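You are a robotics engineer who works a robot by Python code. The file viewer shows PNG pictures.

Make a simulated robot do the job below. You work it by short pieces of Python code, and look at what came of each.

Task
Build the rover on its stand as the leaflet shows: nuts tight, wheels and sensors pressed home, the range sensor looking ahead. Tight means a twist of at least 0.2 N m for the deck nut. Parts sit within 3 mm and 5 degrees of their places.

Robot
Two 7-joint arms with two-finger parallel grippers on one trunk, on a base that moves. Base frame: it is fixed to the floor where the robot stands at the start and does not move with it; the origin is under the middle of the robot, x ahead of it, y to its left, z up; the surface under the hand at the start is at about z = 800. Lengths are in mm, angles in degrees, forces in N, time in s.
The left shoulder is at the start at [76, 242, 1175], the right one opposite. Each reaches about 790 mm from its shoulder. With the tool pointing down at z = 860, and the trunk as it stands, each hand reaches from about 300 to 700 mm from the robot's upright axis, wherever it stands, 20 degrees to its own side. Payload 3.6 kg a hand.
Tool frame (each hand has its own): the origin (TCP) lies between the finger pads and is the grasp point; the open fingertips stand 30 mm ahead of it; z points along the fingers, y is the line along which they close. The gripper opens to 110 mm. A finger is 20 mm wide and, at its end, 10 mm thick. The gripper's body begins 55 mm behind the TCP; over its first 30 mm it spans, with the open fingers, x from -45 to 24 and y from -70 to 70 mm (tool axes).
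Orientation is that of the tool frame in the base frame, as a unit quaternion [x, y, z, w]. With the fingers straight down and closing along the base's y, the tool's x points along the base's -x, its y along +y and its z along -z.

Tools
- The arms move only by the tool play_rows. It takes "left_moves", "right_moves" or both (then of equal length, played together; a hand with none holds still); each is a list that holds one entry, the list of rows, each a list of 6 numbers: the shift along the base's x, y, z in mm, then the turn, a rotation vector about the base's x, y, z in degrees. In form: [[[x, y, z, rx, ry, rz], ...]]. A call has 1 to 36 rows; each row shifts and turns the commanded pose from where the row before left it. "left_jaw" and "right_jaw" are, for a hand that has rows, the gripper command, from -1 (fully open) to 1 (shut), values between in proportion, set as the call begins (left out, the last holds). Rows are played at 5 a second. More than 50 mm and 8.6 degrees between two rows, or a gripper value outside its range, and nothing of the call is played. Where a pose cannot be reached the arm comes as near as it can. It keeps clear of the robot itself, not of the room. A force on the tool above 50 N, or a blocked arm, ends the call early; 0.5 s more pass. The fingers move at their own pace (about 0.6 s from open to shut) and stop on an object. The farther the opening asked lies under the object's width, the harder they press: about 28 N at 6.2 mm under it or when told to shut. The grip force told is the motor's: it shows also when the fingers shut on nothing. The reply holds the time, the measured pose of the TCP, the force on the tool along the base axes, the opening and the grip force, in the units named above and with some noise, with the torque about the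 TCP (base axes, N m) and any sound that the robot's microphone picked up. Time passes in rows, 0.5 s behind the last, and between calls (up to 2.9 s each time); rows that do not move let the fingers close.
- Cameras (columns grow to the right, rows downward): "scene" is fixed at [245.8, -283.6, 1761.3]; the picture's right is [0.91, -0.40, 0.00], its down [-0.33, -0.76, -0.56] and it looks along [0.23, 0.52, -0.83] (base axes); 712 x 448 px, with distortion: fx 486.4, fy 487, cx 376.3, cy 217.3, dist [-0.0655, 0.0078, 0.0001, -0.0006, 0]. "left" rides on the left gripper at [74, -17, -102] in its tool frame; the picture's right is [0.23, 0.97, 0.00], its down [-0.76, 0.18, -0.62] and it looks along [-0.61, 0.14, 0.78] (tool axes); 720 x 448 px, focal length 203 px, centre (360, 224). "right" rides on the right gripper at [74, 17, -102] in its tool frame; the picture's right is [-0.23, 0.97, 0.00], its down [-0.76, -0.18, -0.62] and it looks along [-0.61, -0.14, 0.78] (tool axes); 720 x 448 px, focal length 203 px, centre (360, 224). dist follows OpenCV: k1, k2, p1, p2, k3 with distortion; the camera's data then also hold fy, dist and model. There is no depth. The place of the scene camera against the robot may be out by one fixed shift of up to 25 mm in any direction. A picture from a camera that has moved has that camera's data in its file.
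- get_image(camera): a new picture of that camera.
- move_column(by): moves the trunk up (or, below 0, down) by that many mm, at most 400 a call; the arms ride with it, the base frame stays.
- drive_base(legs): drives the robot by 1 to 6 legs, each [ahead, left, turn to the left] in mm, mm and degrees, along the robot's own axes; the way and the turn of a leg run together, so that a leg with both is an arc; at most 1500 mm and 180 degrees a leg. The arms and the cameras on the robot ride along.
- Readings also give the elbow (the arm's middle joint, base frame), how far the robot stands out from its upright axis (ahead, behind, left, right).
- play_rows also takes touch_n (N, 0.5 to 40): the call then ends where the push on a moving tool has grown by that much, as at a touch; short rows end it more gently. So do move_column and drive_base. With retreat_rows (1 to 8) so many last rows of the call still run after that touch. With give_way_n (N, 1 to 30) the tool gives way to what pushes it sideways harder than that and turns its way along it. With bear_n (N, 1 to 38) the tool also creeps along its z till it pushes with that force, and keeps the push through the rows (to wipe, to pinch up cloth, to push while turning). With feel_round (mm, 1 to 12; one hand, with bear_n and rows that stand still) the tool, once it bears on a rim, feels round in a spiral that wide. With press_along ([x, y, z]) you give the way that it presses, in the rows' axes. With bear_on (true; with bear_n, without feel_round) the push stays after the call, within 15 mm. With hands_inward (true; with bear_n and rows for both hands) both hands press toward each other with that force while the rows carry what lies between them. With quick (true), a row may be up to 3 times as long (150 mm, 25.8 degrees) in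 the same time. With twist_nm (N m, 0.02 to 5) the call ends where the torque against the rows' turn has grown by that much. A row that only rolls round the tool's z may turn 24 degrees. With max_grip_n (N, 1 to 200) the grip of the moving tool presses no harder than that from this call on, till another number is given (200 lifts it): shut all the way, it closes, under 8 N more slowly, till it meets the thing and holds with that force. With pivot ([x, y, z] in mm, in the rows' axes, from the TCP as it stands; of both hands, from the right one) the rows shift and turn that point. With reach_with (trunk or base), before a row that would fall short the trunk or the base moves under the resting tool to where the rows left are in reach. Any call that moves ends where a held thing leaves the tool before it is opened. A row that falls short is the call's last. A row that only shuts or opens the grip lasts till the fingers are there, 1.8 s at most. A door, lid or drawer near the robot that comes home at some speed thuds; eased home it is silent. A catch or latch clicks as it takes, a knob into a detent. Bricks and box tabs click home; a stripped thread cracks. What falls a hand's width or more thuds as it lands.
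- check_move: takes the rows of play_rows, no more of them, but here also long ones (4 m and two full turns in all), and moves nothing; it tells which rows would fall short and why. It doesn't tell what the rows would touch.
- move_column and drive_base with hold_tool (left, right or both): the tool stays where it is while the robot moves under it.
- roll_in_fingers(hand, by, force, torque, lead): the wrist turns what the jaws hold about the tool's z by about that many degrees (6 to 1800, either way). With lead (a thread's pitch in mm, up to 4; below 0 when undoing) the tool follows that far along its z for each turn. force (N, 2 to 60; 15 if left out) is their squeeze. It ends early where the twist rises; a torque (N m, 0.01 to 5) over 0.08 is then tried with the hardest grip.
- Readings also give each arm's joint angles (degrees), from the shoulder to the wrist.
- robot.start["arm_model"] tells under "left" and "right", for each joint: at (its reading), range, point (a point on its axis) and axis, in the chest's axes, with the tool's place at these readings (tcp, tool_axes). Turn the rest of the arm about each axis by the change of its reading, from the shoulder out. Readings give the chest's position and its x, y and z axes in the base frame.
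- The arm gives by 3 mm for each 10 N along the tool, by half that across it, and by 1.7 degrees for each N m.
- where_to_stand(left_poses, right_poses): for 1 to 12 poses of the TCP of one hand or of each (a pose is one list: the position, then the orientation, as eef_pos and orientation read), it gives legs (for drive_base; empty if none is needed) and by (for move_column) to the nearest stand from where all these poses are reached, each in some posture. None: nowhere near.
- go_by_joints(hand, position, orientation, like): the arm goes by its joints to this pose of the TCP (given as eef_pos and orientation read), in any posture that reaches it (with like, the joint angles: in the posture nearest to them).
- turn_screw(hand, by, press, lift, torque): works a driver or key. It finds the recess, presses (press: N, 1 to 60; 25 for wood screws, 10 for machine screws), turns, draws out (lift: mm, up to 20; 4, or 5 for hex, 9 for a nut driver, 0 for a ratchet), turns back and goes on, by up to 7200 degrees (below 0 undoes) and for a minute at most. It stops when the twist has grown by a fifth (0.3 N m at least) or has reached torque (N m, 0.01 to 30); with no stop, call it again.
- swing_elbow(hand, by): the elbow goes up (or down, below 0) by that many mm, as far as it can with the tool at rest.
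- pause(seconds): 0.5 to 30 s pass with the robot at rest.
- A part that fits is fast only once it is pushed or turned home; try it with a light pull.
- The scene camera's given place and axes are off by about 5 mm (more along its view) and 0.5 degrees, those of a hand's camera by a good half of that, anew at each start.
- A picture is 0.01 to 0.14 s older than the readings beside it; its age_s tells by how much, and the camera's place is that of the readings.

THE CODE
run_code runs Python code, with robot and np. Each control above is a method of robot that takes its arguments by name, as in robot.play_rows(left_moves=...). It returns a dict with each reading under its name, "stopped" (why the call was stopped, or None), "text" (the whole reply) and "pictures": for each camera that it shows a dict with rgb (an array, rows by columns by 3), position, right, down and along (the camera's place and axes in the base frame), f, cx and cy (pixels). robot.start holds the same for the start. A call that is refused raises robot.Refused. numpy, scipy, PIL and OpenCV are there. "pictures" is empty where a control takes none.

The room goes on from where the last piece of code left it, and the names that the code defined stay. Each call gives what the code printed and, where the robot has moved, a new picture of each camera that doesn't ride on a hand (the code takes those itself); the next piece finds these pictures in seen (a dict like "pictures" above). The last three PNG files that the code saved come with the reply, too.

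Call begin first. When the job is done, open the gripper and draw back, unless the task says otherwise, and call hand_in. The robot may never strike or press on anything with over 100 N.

Request:
begin()

```text
The code runs in /workdir/runs/start0.
t: 0.0
left_eef_pos: [328.6, 356.7, 1097.6]
left_orientation: [-0.001, 1.0, 0.0, 0.001]
left_contact_force: [-0.3, -0.2, -1.1]
left_wrist_torque: [-0.01, -0.01, 0.0]
left_grip_width: 110.0
left_grasp_force: 0.0
left_joint angles: [84.0, 82.2, -48.6, 131.6, 163.9, -144.1, 108.9]
left_elbow: [142.8, 546.4, 1177.9]
right_eef_pos: [438.9, 32.6, 1091.7]
right_orientation: [0.0, 1.0, 0.0, 0.001]
right_contact_force: [-0.2, -0.9, 0.0]
right_wrist_torque: [-0.01, -0.01, 0.0]
right_grip_width: 109.8
right_grasp_force: 0.1
right_joint angles: [123.1, 6.2, -99.1, 89.9, -97.3, 101.6, -131.0]
right_elbow: [364.9, -247.7, 1296.3]
trunk travel left (down, up): [-291.0, 472.0]
robot x, y, heading: [-3.6, 3.3, 0.0]
stands out: [497.0, 271.0, 618.0, 308.0]
chest position: [56.0, 0.6, 1178.3]
chest axes: [[0.9878, 0.0, -0.1558], [0.0, 1.0, -0.0002], [0.1558, 0.0002, 0.9878]]
at 0 s; pictures: scene
```

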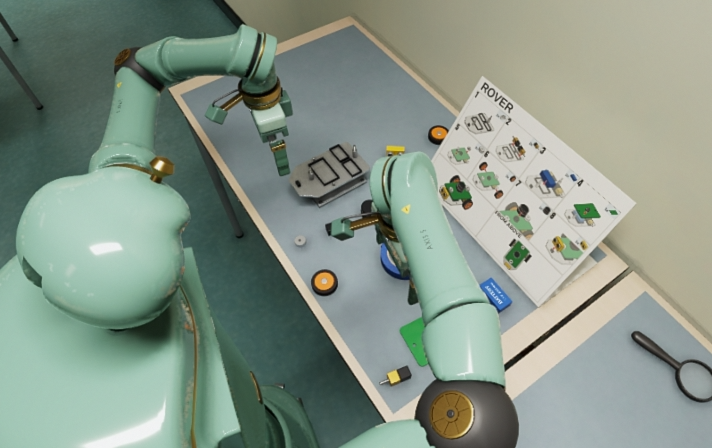

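```python
import numpy as np, cv2
from PIL import Image
def save(p,name,scale=1,crop=None):
    a=p['rgb'] if isinstance(p,dict) else p
    if crop: a=a[crop[1]:crop[3],crop[0]:crop[2]]
    if scale!=1: a=cv2.resize(a,None,fx=scale,fy=scale,interpolation=cv2.INTER_CUBIC)
    Image.fromarray(a).save(name)
print(robot.start.keys())
print(robot.start['arm_model'])
L=robot.get_image(camera='left'); R=robot.get_image(camera='right')
print(L['text'])
pl=L['pictures']['left']; pr=R['pictures']['right']
print({k:v for k,v in pl.items() if k!='rgb'})
print({k:v for k,v in robot.start['pictures']['scene'].items() if k!='rgb'})
save(pl,'l.png',2); save(pr,'r.png',2); save(robot.start['pictures']['scene'],'s.png',2)
```

```text
dict_keys(['stopped', 'text', 't', 'left_eef_pos', 'left_orientation', 'left_contact_force', 'left_wrist_torque', 'left_grip_width', 'left_grasp_force', 'left_joint angles', 'left_elbow', 'right_eef_pos', 'right_orientation', 'right_contact_force', 'right_wrist_torque', 'right_grip_width', 'right_grasp_force', 'right_joint angles', 'right_elbow', 'trunk travel left (down, up)', 'robot x, y, heading', 'stands out', 'chest position', 'chest axes', 'pictures', 'arm_model'])
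{'left': {'at': [83.97, 82.23, -48.63, 131.62, 163.86, -144.06, 108.85], 'range': [[-66.0, 170.0], [-23.0, 147.0], [-147.0, 147.0], [2.0, 144.0], [-164.0, 164.0], [-164.0, 164.0], [-172.0, 172.0]], 'point': [[19.4, 173.4, 0.2], [19.4, 241.5, 0.2], [32.0, 334.2, -1.1], [84.9, 547.7, 12.8], [151.0, 499.6, 64.5], [251.9, 355.9, 151.2], [260.5, 355.9, 96.8]], 'axis': [[0.0, -1.0, -0.0002], [0.1046, -0.0002, 0.9945], [-0.1344, -0.9908, 0.0139], [0.5728, -0.0891, -0.8148], [-0.5153, 0.7339, -0.4425], [-0.8876, 0.2792, 0.3663], [-0.1559, -0.0002, 0.9878]], 'slides': [False, False, False, False, False, False, False], 'tcp': [281.5, 356.0, -36.5], 'tool_axes': [[-0.9878, -0.0006, -0.1559], [-0.0007, 1.0, 0.0001], [0.1559, 0.0002, -0.9878]]}, 'right': {'at': [123.15, 6.24, -99.11, 89.95, -97.31, 101.55, -130.96], 'range': [[-66.0, 170.0], [-23.0, 147.0], [-147.0, 147.0], [2.0, 144.0], [-164.0, 164.0], [-164.0, 164.0], [-172.0, 172.0]], 'point': [[19.4, -173.9, 0.2], [19.4, -241.9, 0.1], [97.3, -252.1, 51.1], [284.1, -247.3, 167.7], [324.7, -160.0, 176.8], [359.4, 32.2, 162.5], [368.0, 32.2, 108.2]], 'axis': [[0.0, -1.0, -0.0002], [0.5472, 0.0002, -0.837], [0.8321, -0.1088, 0.5439], [-0.5259, 0.1572, 0.8359], [0.1772, 0.9814, -0.0731], [-0.5679, 0.5678, -0.5959], [0.1559, 0.0002, -0.9878]], 'slides': [False, False, False, False, False, False, False], 'tcp': [389.1, 32.2, -25.2], 'tool_axes': [[-0.9878, 0.0001, -0.1559], [0.0, 1.0, 0.0002], [0.1559, 0.0002, -0.9878]]}}
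taken
{'position': array([ 256.3,  339.9, 1201.2]), 'right': array([-2.275e-01,  9.738e-01, -6.000e-04]), 'down': array([0.7622, 0.1785, 0.6224]), 'along': array([ 0.6062,  0.1412, -0.7827]), 'f': 203.3, 'cx': 360.0, 'cy': 224.0, 'age_s': 0.045}
{'position': array([ 245.8, -283.6, 1761.3]), 'right': array([ 0.9144, -0.4049,  0.    ]), 'down': array([-0.3344, -0.7552, -0.5638]), 'along': array([ 0.2283,  0.5155, -0.8259]), 'f': 486.4, 'cx': 376.3, 'cy': 217.3, 'fy': 487.0, 'dist': array([-0.0655,  0.0078,  0.0001, -0.0006,  0.    ]), 'model': 'radial', 'age_s': 0.052}
at 0 s; pictures: l.png, r.png, s.png
```

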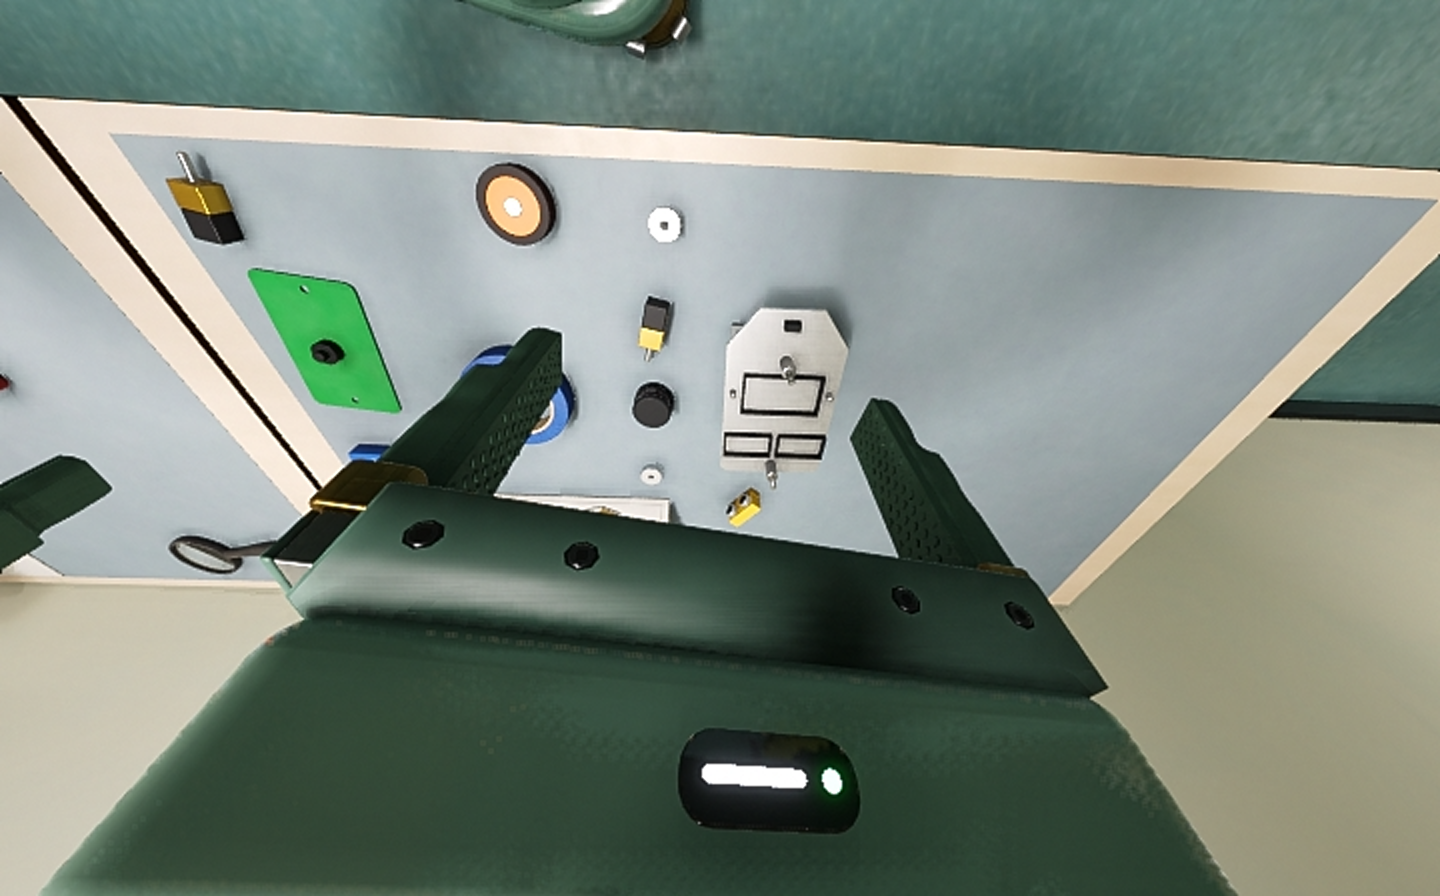

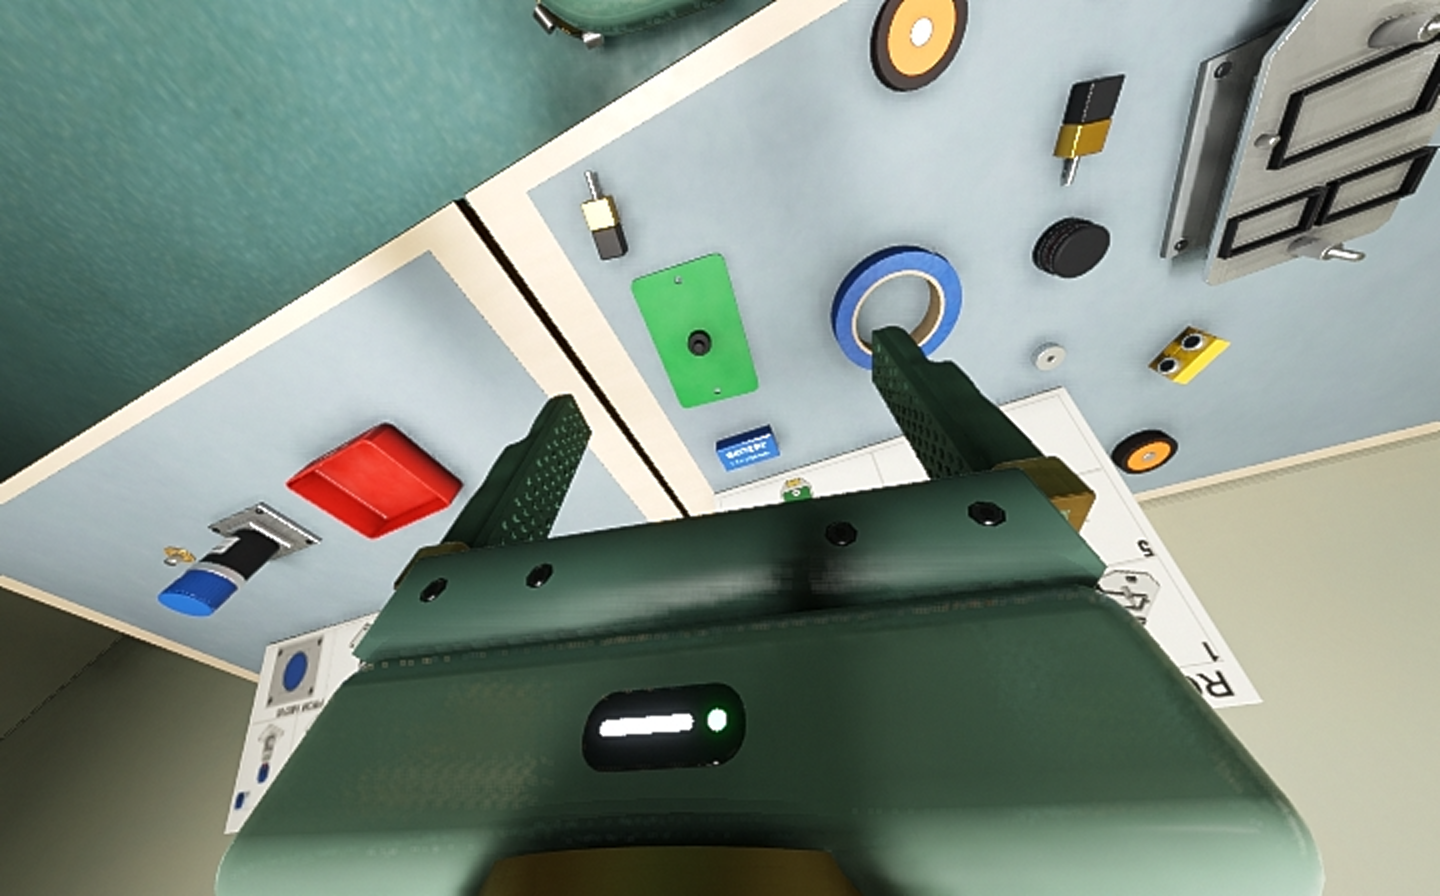

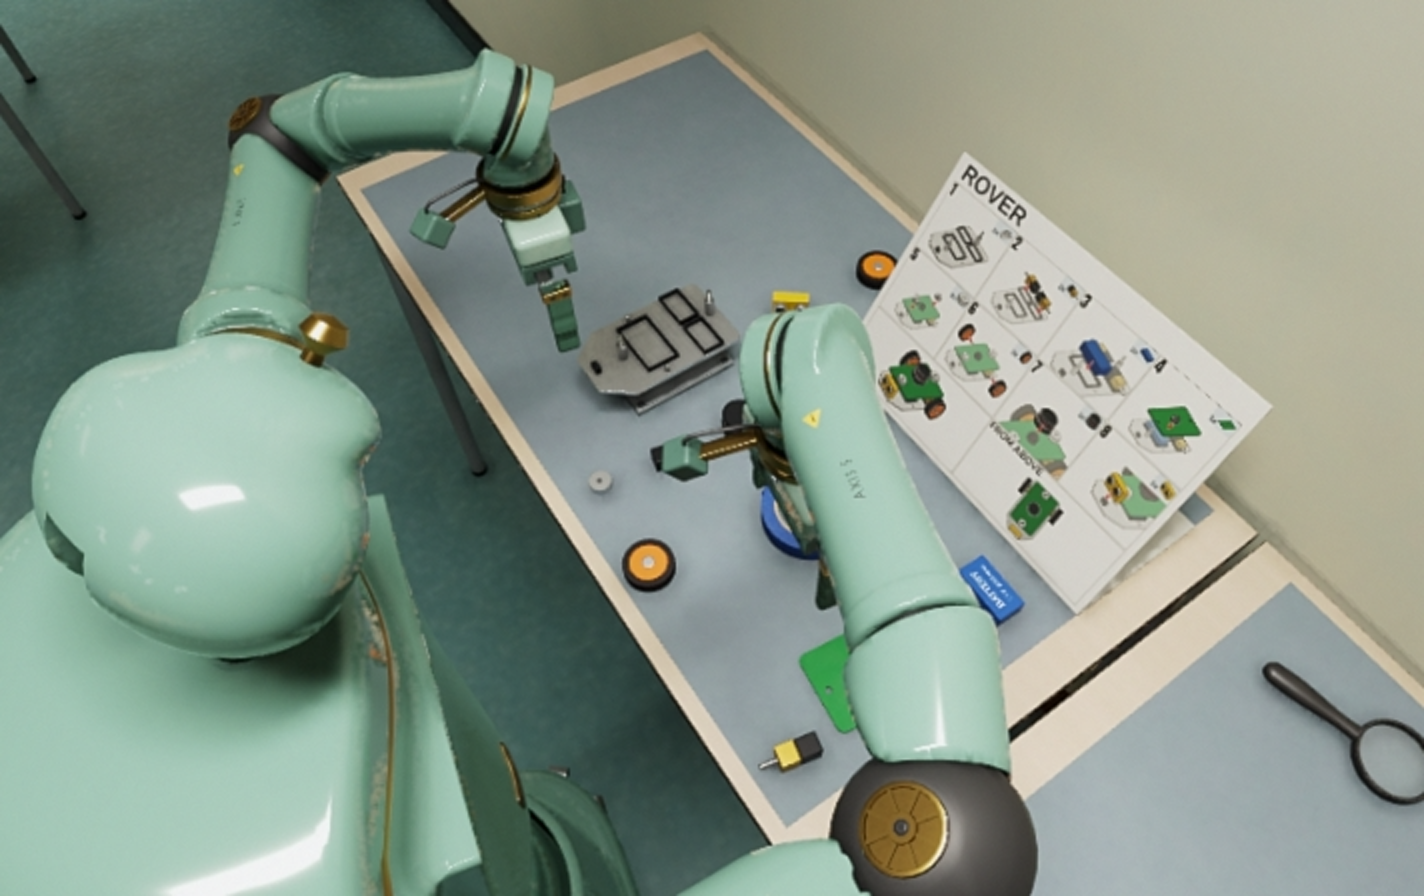

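```python
from scipy.spatial.transform import Rotation as Rot
np.set_printoptions(precision=2,suppress=True,linewidth=160)
def ray(p,u,v):
    if 'dist' in p and p.get('dist') is not None:
        K=np.array([[p['f'],0,p['cx']],[0,p.get('fy',p['f']),p['cy']],[0,0,1]])
        x,y=cv2.undistortPoints(np.array([[[u,v]]],float),K,np.array(p['dist']))[0,0]
    else:
        x=(u-p['cx'])/p['f']; y=(v-p['cy'])/p['f']
    d=np.array(p['along'])+x*np.array(p['right'])+y*np.array(p['down'])
    return np.array(p['position'],float),d/np.linalg.norm(d)
def onz(p,u,v,z):
    o,d=ray(p,u,v); return o+d*(z-o[2])/d[2]
def proj(p,X):
    X=np.atleast_2d(np.array(X,float))-p['position']
    c=np.stack([X@p['right'],X@p['down'],X@p['along']],1)
    x=c[:,0]/c[:,2]; y=c[:,1]/c[:,2]
    if p.get('dist') is not None:
        k1,k2,p1,p2,k3=p['dist']; r2=x*x+y*y; g=1+k1*r2+k2*r2*r2+k3*r2**3
        x,y=x*g+2*p1*x*y+p2*(r2+2*x*x), y*g+p1*(r2+2*y*y)+2*p2*x*y
    return np.stack([x*p['f']+p['cx'],y*p.get('fy',p['f'])+p['cy']],1)
def tri(obs):
    A=np.zeros((3,3));b=np.zeros(3);rs=[]
    for p,u,v in obs:
        o,d=ray(p,u,v); M=np.eye(3)-np.outer(d,d); A+=M;b+=M@o;rs.append((o,M))
    X=np.linalg.solve(A,b)
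    return X,[round(float(np.linalg.norm(M@(X-o))),2) for o,M in rs]
ps=robot.start['pictures']['scene']
for n,s,l,r in [('wheel1',(649,563),(513,206),(921,32)),('nut1',(600,481),(665,224),None),('nut2',None,(652,475),(1050,357)),('wheel2',(876,267),None,(1149,455)),('socket',(596,368),(793,325),None),('deckhub',None,(324,352),(699,343)),('matcorner',(790,824),(110,133),(528,190)),('leaf_bl',None,(669,499),(1061,387)),('leaf_tl',(966,153),None,(1262,703))]:
    obs=[(p,a[0]/2,a[1]/2) for p,a in zip([ps,pl,pr],[s,l,r]) if a]
    print(n,*tri(obs))
print('leaf br',onz(ps,1078/2,613/2,800))
```

```text
wheel1 [343.05 189.69 824.37] [8.22, 1.0, 7.36]
nut1 [324.26 310.14 830.41] [3.52, 3.52]
nut2 [621.56 334.91 812.47] [0.65, 0.65]
wheel2 [752.44 455.7  846.77] [6.05, 6.05]
socket [364.08 425.09 881.28] [2.54, 2.54]
deckhub [522.32  -7.96 820.69] [0.62, 0.62]
matcorner [ 366.21 -108.53  811.79] [4.32, 0.5, 4.31]
leaf_bl [669.89 363.47 802.93] [0.53, 0.53]
leaf_tl [ 795.43  380.94 1074.5 ] [5.56, 5.56]
leaf br [737.15 -36.64 800.  ]
at 0 s; pictures: none, as the robot has not moved
```

```python
S={}
def upd(r):
    for k,v in r.items():
        if k not in('pictures',): S[k]=v
    return r
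upd(robot.start)
def pos(h): return np.array(S[h+'_eef_pos'],float)
def ori(h): return Rot.from_quat(S[h+'_orientation'])
R0=Rot.from_quat([0,1,0,0])
def down(yaw=0,tilt=0,roll=0):
    return Rot.from_euler('z',yaw,degrees=True)*Rot.from_euler('y',-tilt,degrees=True)*Rot.from_euler('x',roll,degrees=True)*R0
def brief(h,r=None):
    o=ori(h); e=(o*R0.inv()).as_euler('ZYX',degrees=True)
    print(h,'t',S['t'],'pos',pos(h),'yaw/tilt/roll',np.array([e[0],-e[1],e[2]]),'F',S[h+'_contact_force'],'T',S[h+'_wrist_torque'],'w',S[h+'_grip_width'],'g',S[h+'_grasp_force'],'stop',S.get('stopped'))
def extra(r):
    ks=('t:','left_','right_','trunk travel','robot x','stands out','chest ')
    for l in r['text'].split('\n'):
        if l.strip() and not l.startswith(ks): print('   >',l)
def mkrows(h,p=None,o=None,step=30,astep=7,n=None):
    dp=np.zeros(3) if p is None else np.array(p,float)-pos(h)
    dr=np.zeros(3) if o is None else (o*ori(h).inv()).as_rotvec(degrees=True)
    if n is None: n=int(max(1,np.ceil(np.linalg.norm(dp)/step),np.ceil(np.linalg.norm(dr)/astep)))
    return [list(map(float,np.r_[dp,dr]/n))]*n
def play(h,rows,jaw=None,q=False,**kw):
    for i in range(0,len(rows),36):
        a={h+'_moves':[rows[i:i+36]]}
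        if jaw is not None: a[h+'_jaw']=float(jaw)
        r=upd(robot.play_rows(**a,**kw))
        extra(r)
        if r['stopped']: break
    if not q: brief(h)
    return r
def move(h,p=None,o=None,step=30,astep=7,jaw=None,n=None,**kw):
    return play(h,mkrows(h,p,o,step,astep,n),jaw,**kw)
def chk(h,p=None,o=None):
    r=robot.check_move(**{h+'_moves':[mkrows(h,p,o,45,8)]}); print(r['text']); return r
def shot(c):
    return robot.get_image(camera=c)['pictures'][c]
chk('right',[630,100,1090],down(10,55))
```

```text
every row is in reach
at 0 s; pictures: scene
```

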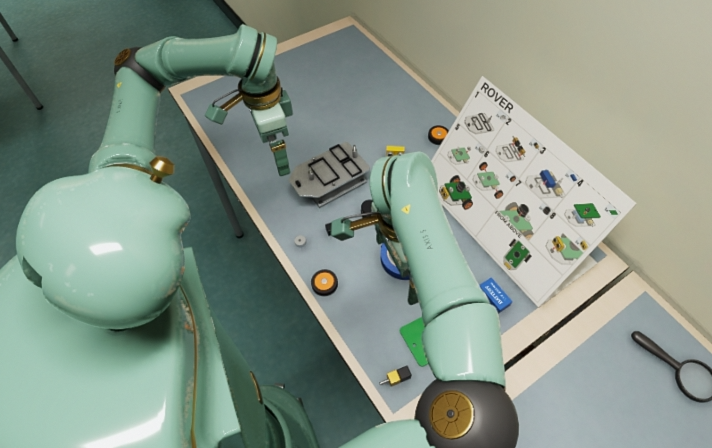

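```python
r=move('right',[640,120,1090],down(10,60))
print(r['text'])
p1=shot('right'); save(p1['rgb'][::-1,::-1].copy(),'r.png',2)
```

```text
> right joints allow a turn about the tool's z of: [290.0, -90.0]
right t 2.5 pos [ 638.3  120.  1089.8] yaw/tilt/roll [ 9.84 59.88  0.16] F [0.0, 0.2, 0.2] T [0.0, 0.03, 0.0] w 109.8 g 0.1 stop None
t: 2.5
left_eef_pos: [328.2, 356.4, 1097.8]
left_orientation: [-0.001, 1.0, 0.0, 0.001]
left_contact_force: [0.6, 0.4, -0.3]
left_wrist_torque: [-0.03, 0.0, 0.01]
left_grip_width: 110.0
left_grasp_force: 0.0
left_joint angles: [84.0, 82.2, -48.6, 131.6, 163.9, -144.1, 108.9]
left_elbow: [142.8, 546.4, 1177.9]
right_eef_pos: [638.3, 120.0, 1089.8]
right_orientation: [-0.075, 0.863, 0.044, 0.497]
right_contact_force: [0.0, 0.2, 0.2]
right_wrist_torque: [0.0, 0.03, 0.0]
right_grip_width: 109.8
right_grasp_force: 0.1
right_joint angles: [118.1, -9.5, -114.4, 71.5, -145.9, 67.2, -104.9]
right_elbow: [363.0, -164.7, 1262.6]
right joints allow a turn about the tool's z of: [290.0, -90.0]
trunk travel left (down, up): [-291.0, 472.0]
robot x, y, heading: [-3.6, 3.3, 0.0]
stands out: [679.0, 270.0, 618.0, 303.0]
chest position: [55.8, 0.5, 1178.4]
chest axes: [[0.9878, 0.0, -0.1556], [0.0, 1.0, -0.0001], [0.1556, 0.0001, 0.9878]]
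at 2 s; pictures: scene, r.png
```

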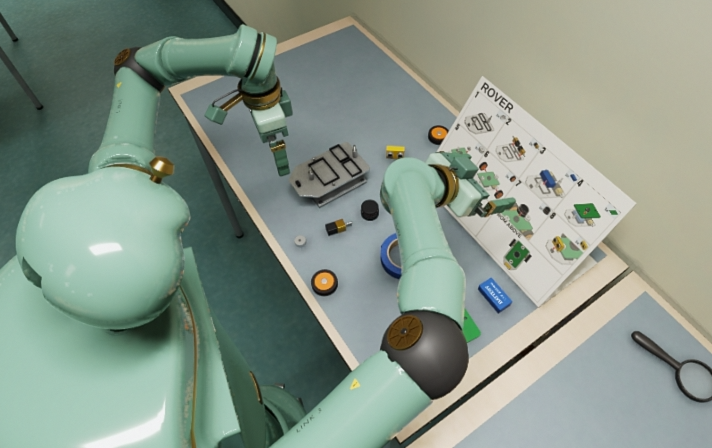

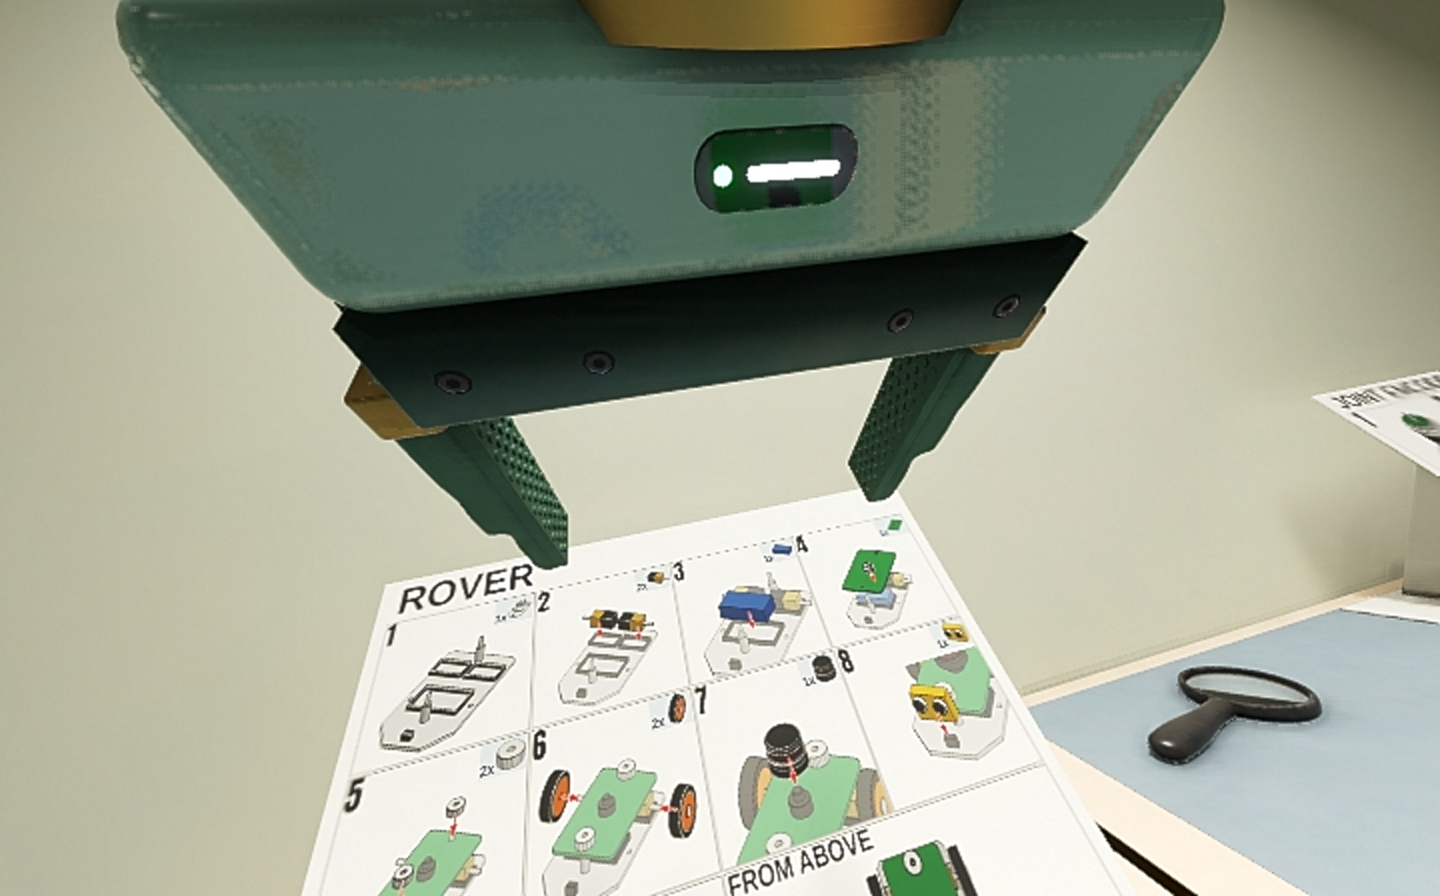

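```python
print(tri([(p1,719-385/2,447-585/2),(pr,1262/2,703/2)]))
print(tri([(p1,719-385/2,447-585/2),(ps,966/2,153/2)]))
r=move('right',[660,150,990],down(10,60))
p2=shot('right'); save(p2['rgb'][::-1,::-1].copy(),'r.png',2)
```

```text
(array([ 819.6 ,  394.77, 1065.28]), [1.81, 1.81])
(array([ 804.15,  390.49, 1065.97]), [5.72, 5.72])
   > right joints allow a turn about the tool's z of: [280.0, -80.0]
right t 4.1 pos [660.  148.5 990.8] yaw/tilt/roll [ 9.84 59.88  0.16] F [-0.7, 0.1, 0.3] T [0.0, -0.02, 0.03] w 109.8 g 0.0 stop None
at 4 s; pictures: scene, r.png
```

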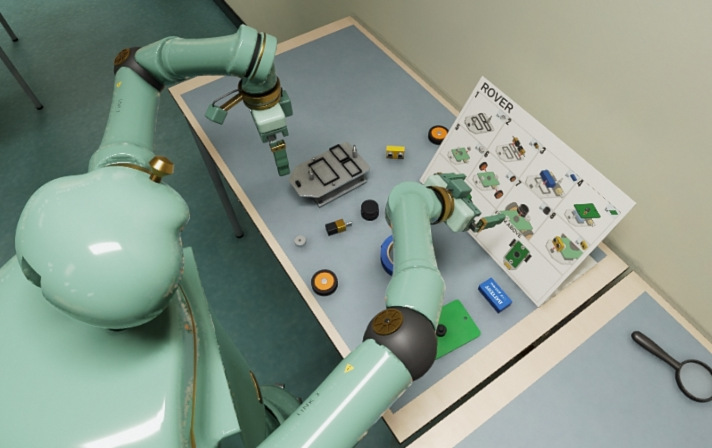

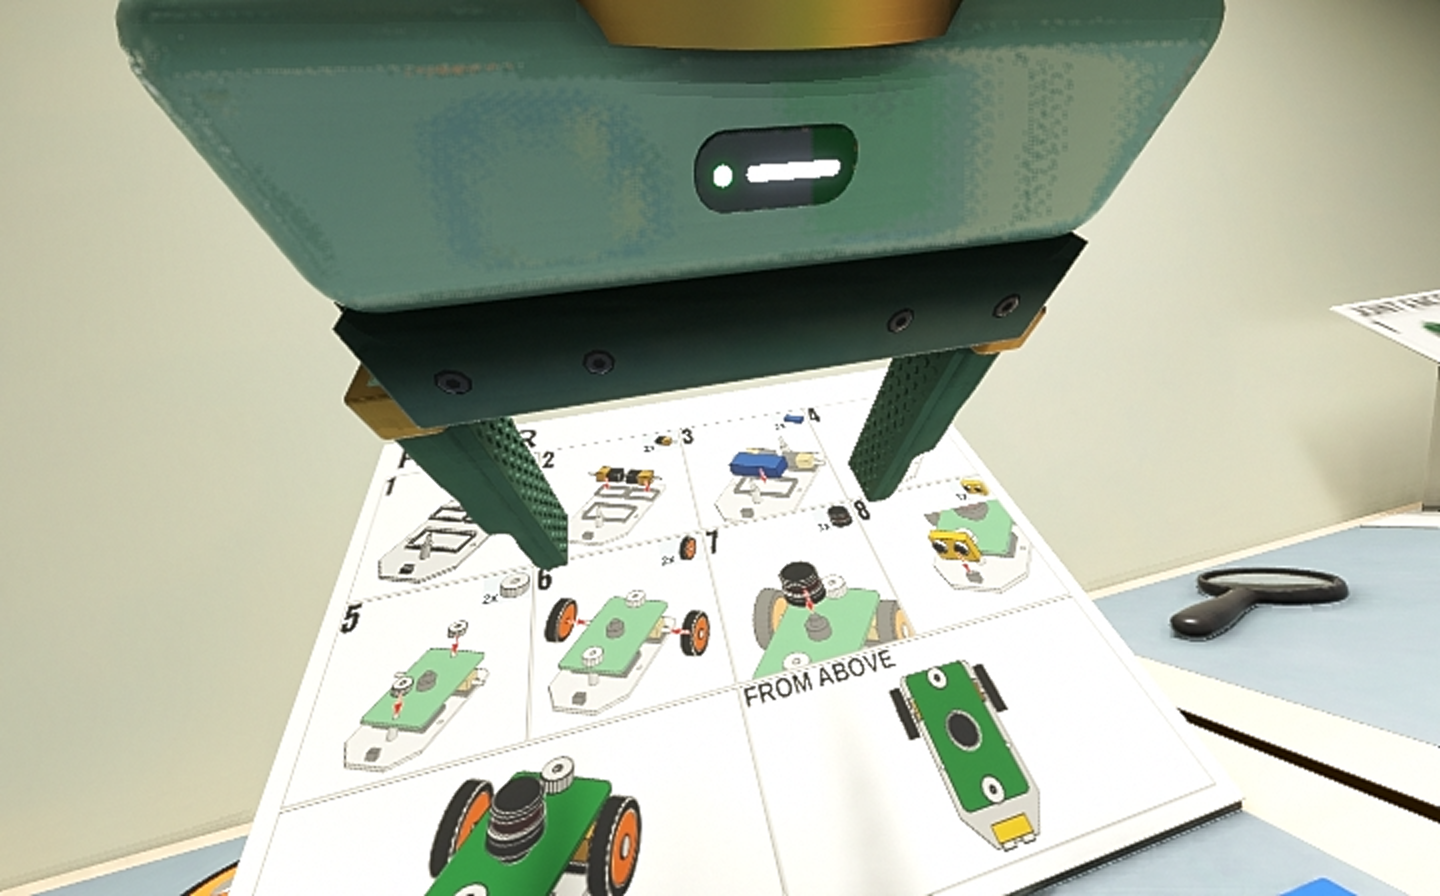

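```python
def f2(u,v): return (719.25-u/2,447.25-v/2)
P=[]
for a,b in [((355,797),(351,618)),((540,745),(545,580)),((702,701),(712,542)),((846,661),(862,510)),((911,862),(937,678)),((391,637),(390,487)),((678,573),(687,437)),((953,633),(973,487))]:
    X,e=tri([(p1,*f2(*a)),(p2,*f2(*b))]); print(X,e); P.append(X)
P=np.array(P); c=P.mean(0); n=np.linalg.svd(P-c)[2][2]; n=-n*np.sign(n[0]); print(c,n,(P-c)@n)
lc,ln=c,n
lu=np.cross([0,0,1],ln); lu/=np.linalg.norm(lu); lv=np.cross(ln,lu); print(lu,lv)
def rect(p,o,eu,ev,ur,vr,s):
    us=np.arange(ur[0],ur[1],1/s); vs=np.arange(vr[1],vr[0],-1/s)
    U,V=np.meshgrid(us,vs); X=np.array(o)+U[...,None]*eu+V[...,None]*ev
    uv=proj(p,X.reshape(-1,3)).reshape(U.shape+(2,)).astype(np.float32)
    return cv2.remap(p['rgb'],uv[...,0],uv[...,1],cv2.INTER_CUBIC)
save(rect(p2,lc,lu,lv,(-220,280),(-220,120),3),'a.png')
```

```text
[746.67 357.75 957.68] [0.25, 0.25]
[771.91 265.42 954.63] [0.13, 0.13]
[787.59 167.18 955.45] [0.62, 0.62]
[808.07  69.21 954.65] [0.55, 0.55]
[758.33  67.01 870.86] [0.22, 0.22]
[ 790.77  369.24 1030.76] [0.49, 0.49]
[ 830.87  175.06 1029.59] [0.08, 0.08]
[822.6  -11.07 953.8 ] [0.49, 0.49]
[789.6  182.48 963.43] [-0.85 -0.18  0.5 ] [ 2.71 -4.    0.36 -0.2  -0.03  0.26 -0.23  1.13]
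[ 0.2  -0.98  0.  ] [0.49 0.1  0.86]
at 4 s; pictures: a.png
```

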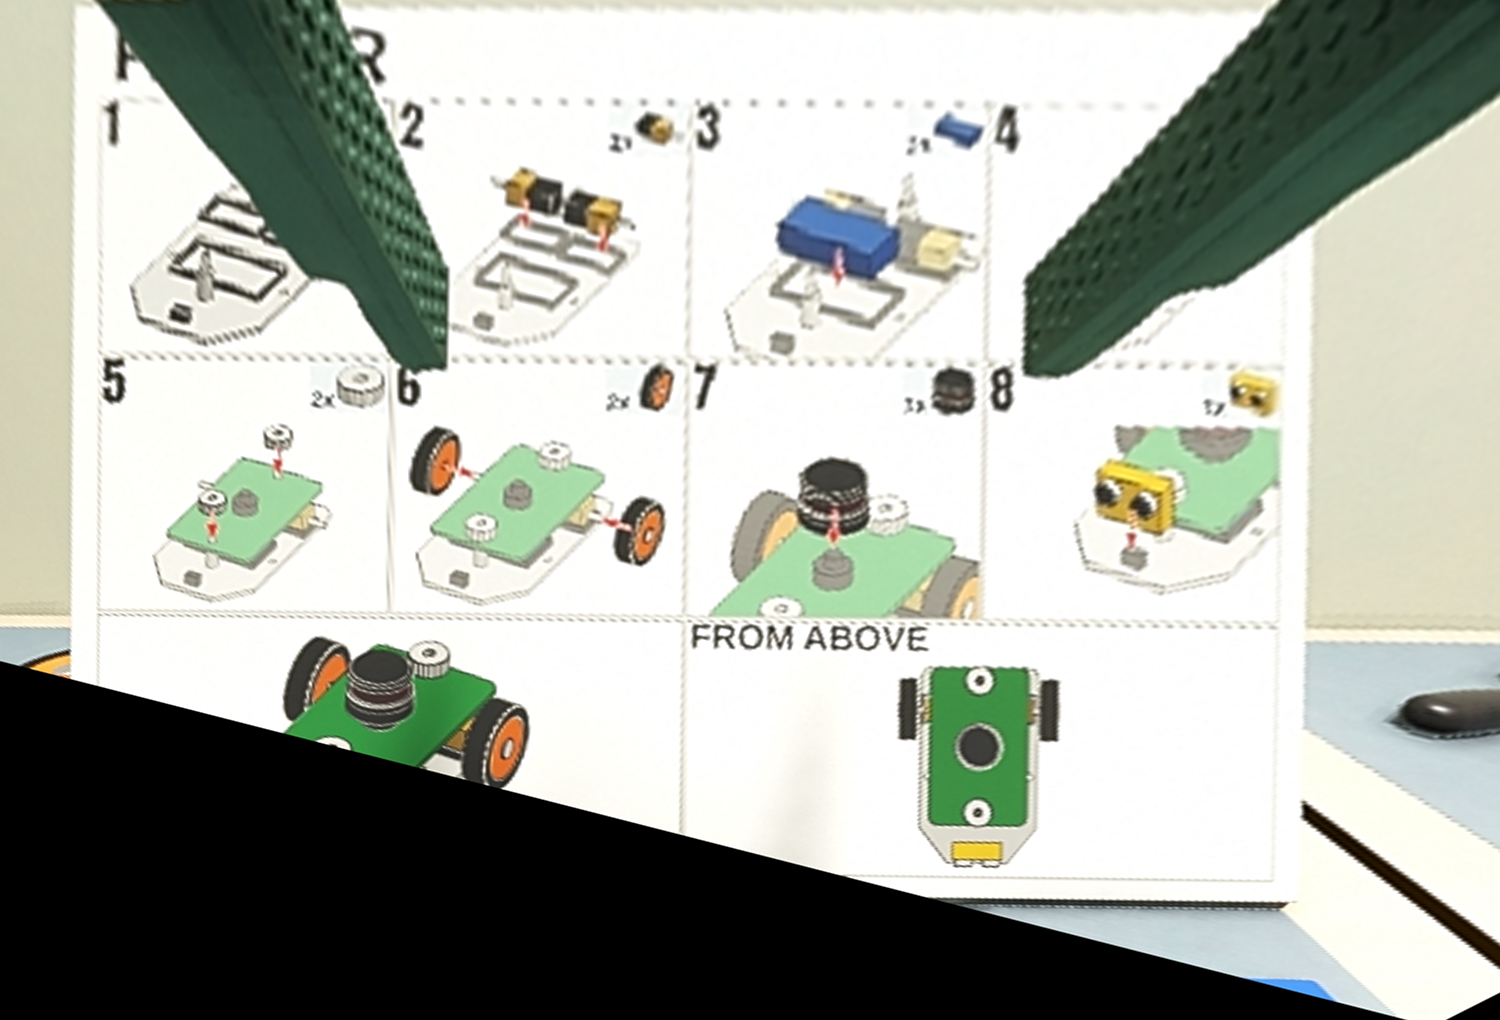

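```python
ot=down(12,60)
def look_leaf(u,v,name):
    Q=lc+u*lu+v*lv
    tcp=Q+172*ln-ot.apply([74,17,-102])
    move('right',tcp,ot)
    p=shot('right'); save(rect(p,lc,lu,lv,(u-115,u+115),(v-25,v+100),6),name); return p
pa=look_leaf(110,0,'a.png')
pb=look_leaf(-60,0,'b.png')
```

```text
> right hand out of reach, approached as far as the arm can: row 6 (row 6: the arm is stretched; short by 22.0 mm and 0.0 degrees)
   > right joints allow a turn about the tool's z of: [320.0, -30.0]
right t 5.8 pos [ 774.5   65.6 1056.2] yaw/tilt/roll [12.28 60.06 -0.6 ] F [0.0, 0.2, 0.0] T [0.04, 0.0, 0.0] w 109.8 g 0.0 stop None
   > right hand out of reach, approached as far as the arm can: row 1 (row 1: the arm is stretched; short by 24.0 mm and 0.0 degrees)
   > right joints allow a turn about the tool's z of: [320.0, -30.0]
right t 6.1 pos [ 772.2   67.1 1056.6] yaw/tilt/roll [12.09 60.06 -0.49] F [0.0, 0.0, 0.2] T [0.01, -0.01, 0.0] w 109.8 g 0.1 stop None
at 6 s; pictures: scene, a.png, b.png
```

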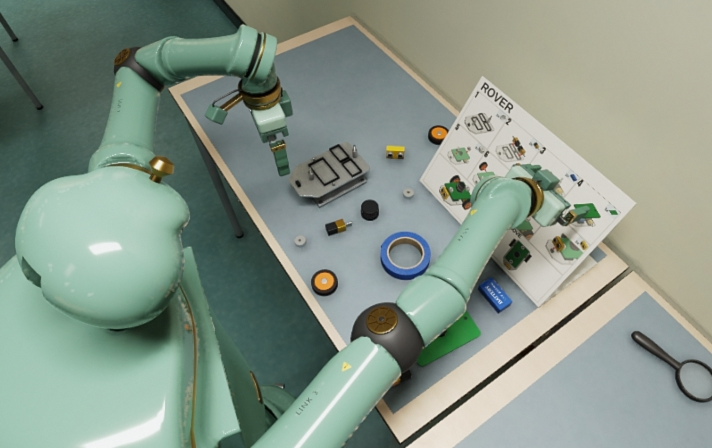

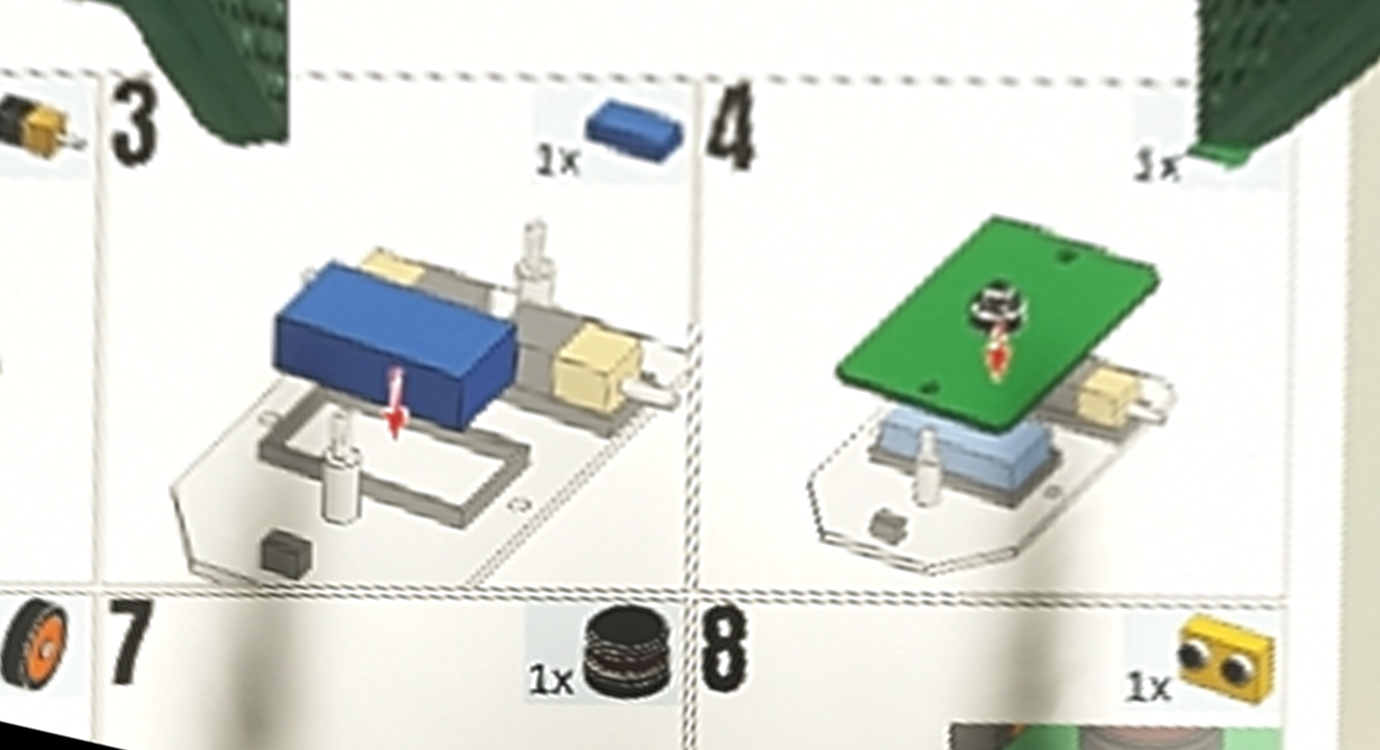

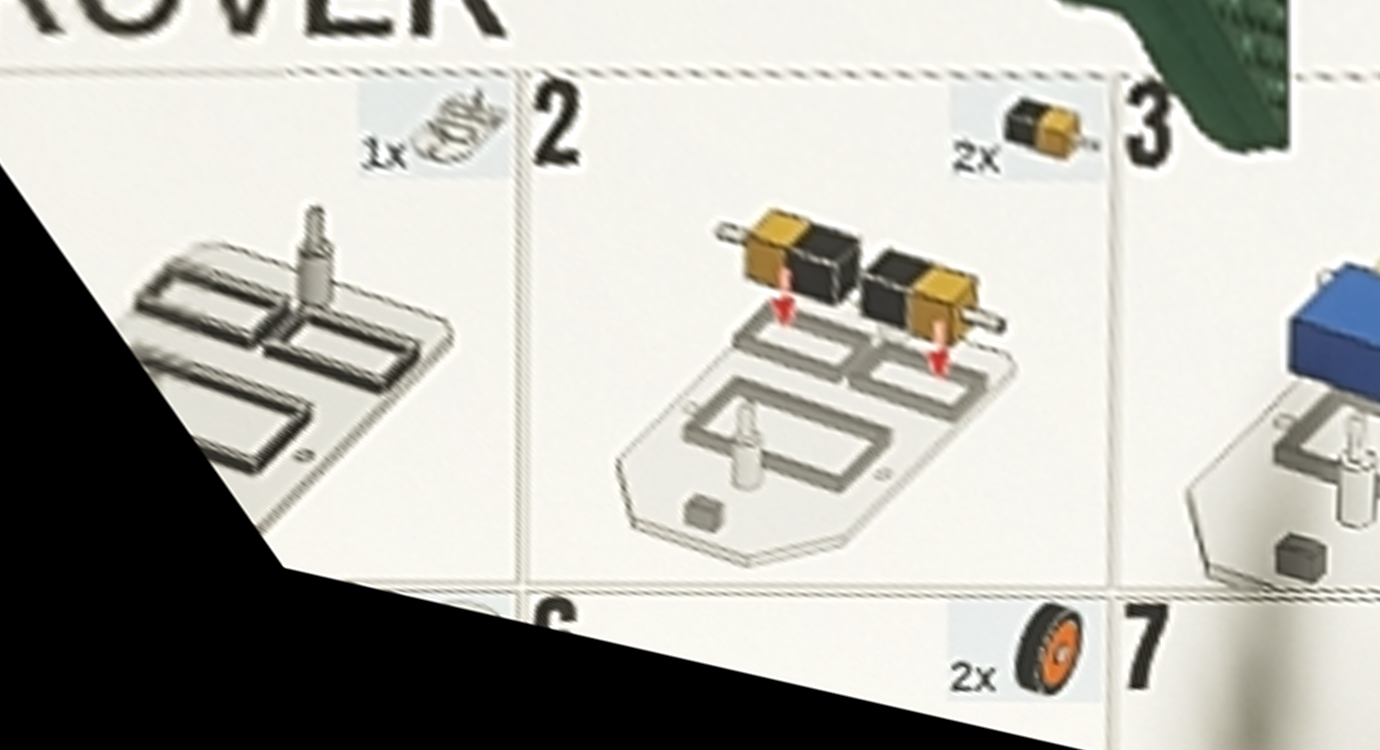

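```python
pc=look_leaf(110,-85,'a.png')
save(rect(pc,lc,lu,lv,(-200,20),(-110,15),6),'b.png')
pd=look_leaf(60,-150,'c.png')
save(rect(pd,lc,lu,lv,(-160,160),(-180,-70),4.5),'c.png')
```

```text
> right joints allow a turn about the tool's z of: [300.0, -70.0]
right t 7.3 pos [752.5  44.1 988.4] yaw/tilt/roll [11.63 60.11  0.3 ] F [0.4, 0.2, 0.0] T [-0.03, -0.01, 0.02] w 109.8 g 0.0 stop None
   > right joints allow a turn about the tool's z of: [280.0, -90.0]
right t 8.4 pos [708.   88.3 934.2] yaw/tilt/roll [11.63 60.11  0.3 ] F [0.8, 0.2, -0.2] T [-0.01, -0.03, 0.01] w 109.8 g 0.1 stop None
at 8 s; pictures: scene, a.png, b.png, c.png
```

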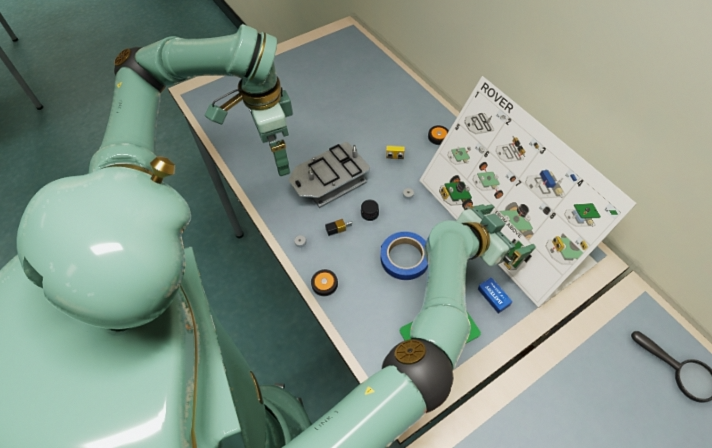

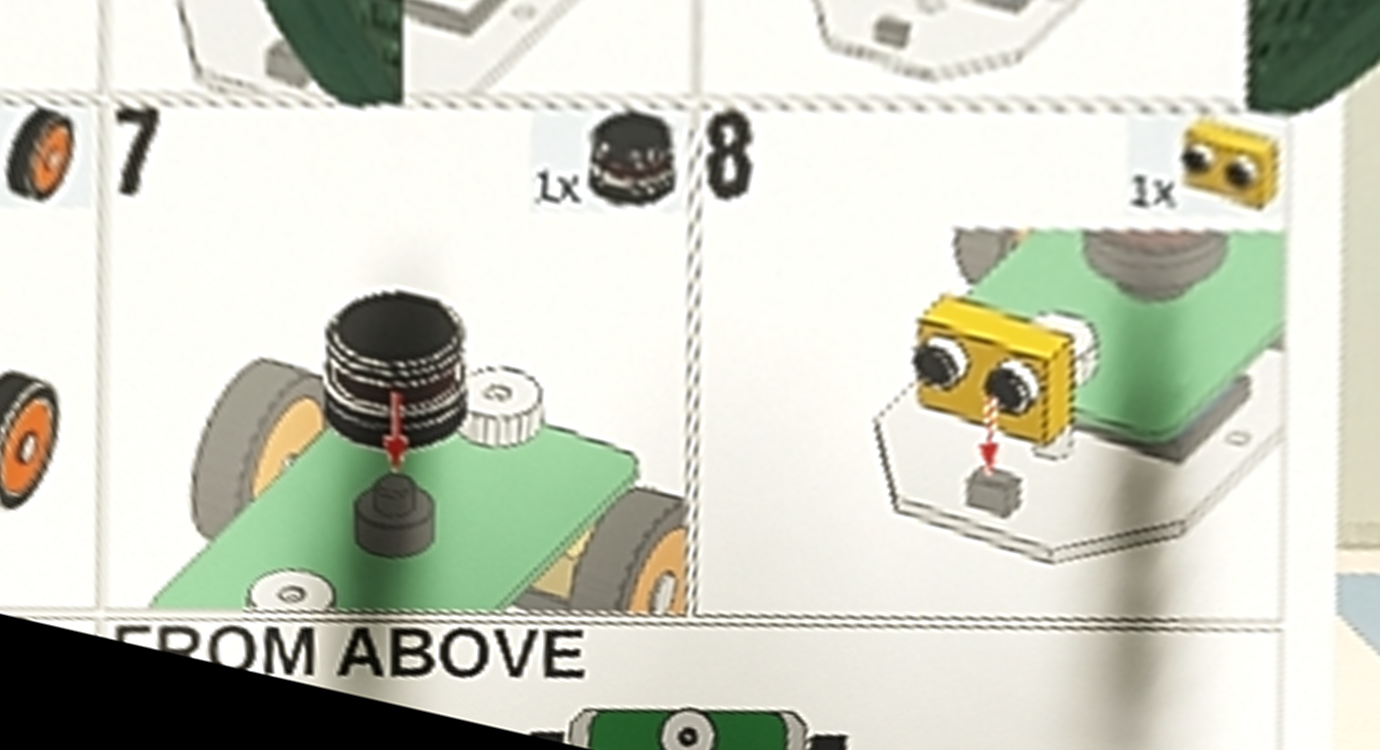

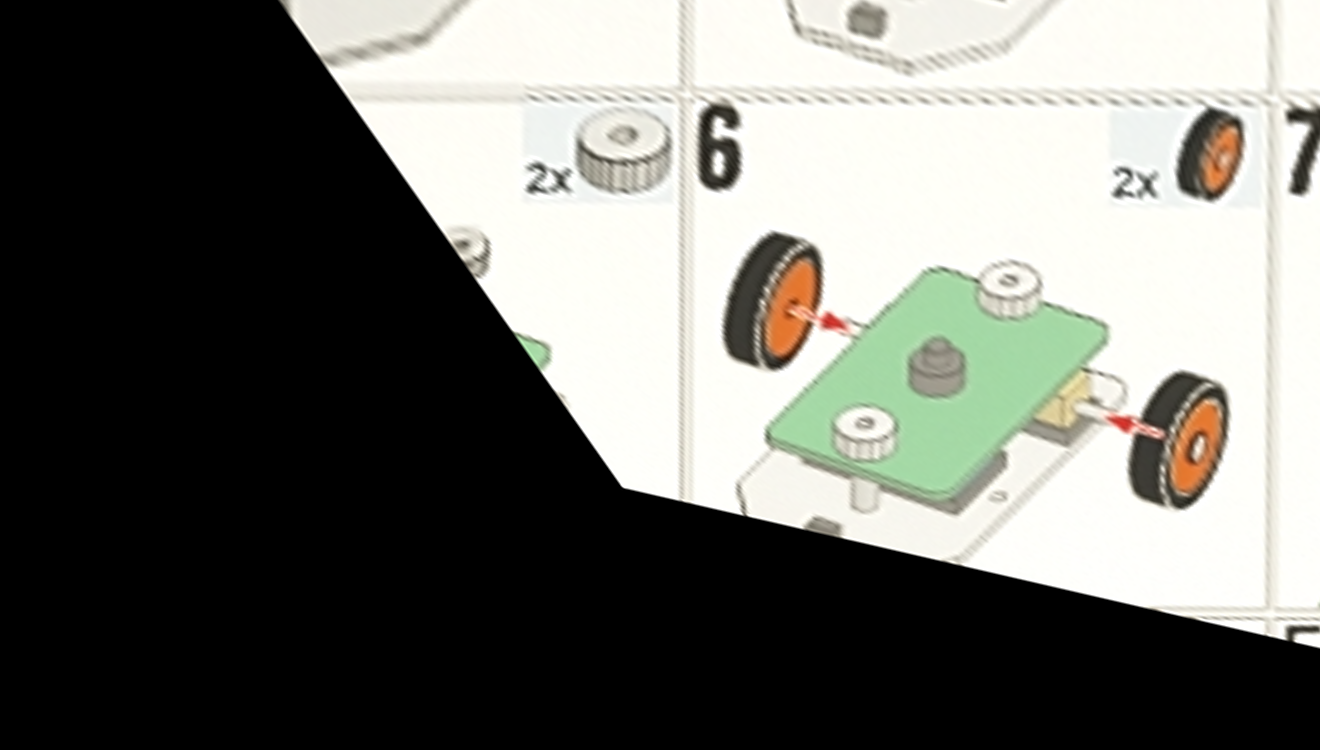

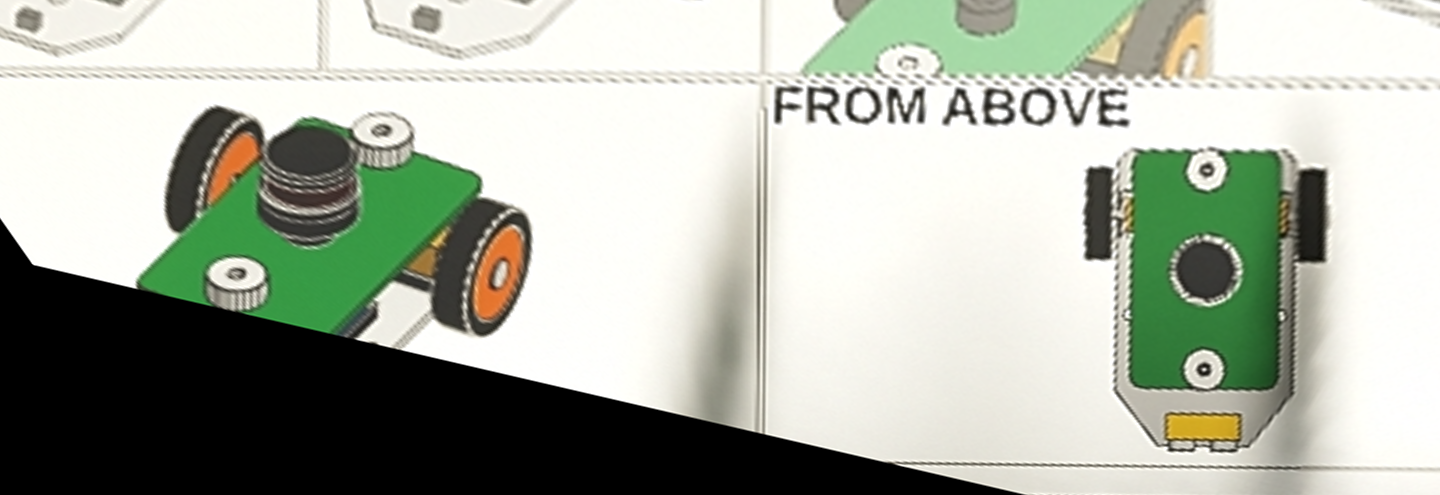

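```python
move('right',[600,30,1020],down(12,50))
move('right',[480,-30,960],down(12,0))
q1=shot('right'); save(q1,'a.png',2,(0,0,720,320))
move('right',[640,0,940],down(12,0))
q2=shot('right'); save(q2,'b.png',2,(0,0,720,320))
```

```text
> right joints allow a turn about the tool's z of: [290.0, -100.0]
right t 9.9 pos [ 602.6   31.9 1019.1] yaw/tilt/roll [12.59 49.72 -0.14] F [0.2, 0.5, 0.4] T [0.0, 0.05, -0.02] w 109.8 g 0.1 stop None
   > right joints allow a turn about the tool's z of: [340.0, -30.0]
right t 12.1 pos [476.4 -30.1 959.1] yaw/tilt/roll [12.29 -0.22  0.14] F [0.2, -0.3, 0.7] T [-0.03, -0.01, -0.01] w 109.8 g 0.1 stop None
   > right hand out of reach, approached as far as the arm can: row 5 (row 5: joint 7 at its end (1 is at the shoulder); short by 12.0 mm and 0.0 degrees)
   > right joints allow a turn about the tool's z of: [340.0, 0.0]
right t 13.6 pos [600.8  -9.2 946.4] yaw/tilt/roll [11.82  0.11 -0.01] F [0.5, -0.3, -0.5] T [0.01, 0.05, 0.03] w 109.8 g 0.0 stop None
at 14 s; pictures: scene, a.png, b.png
```

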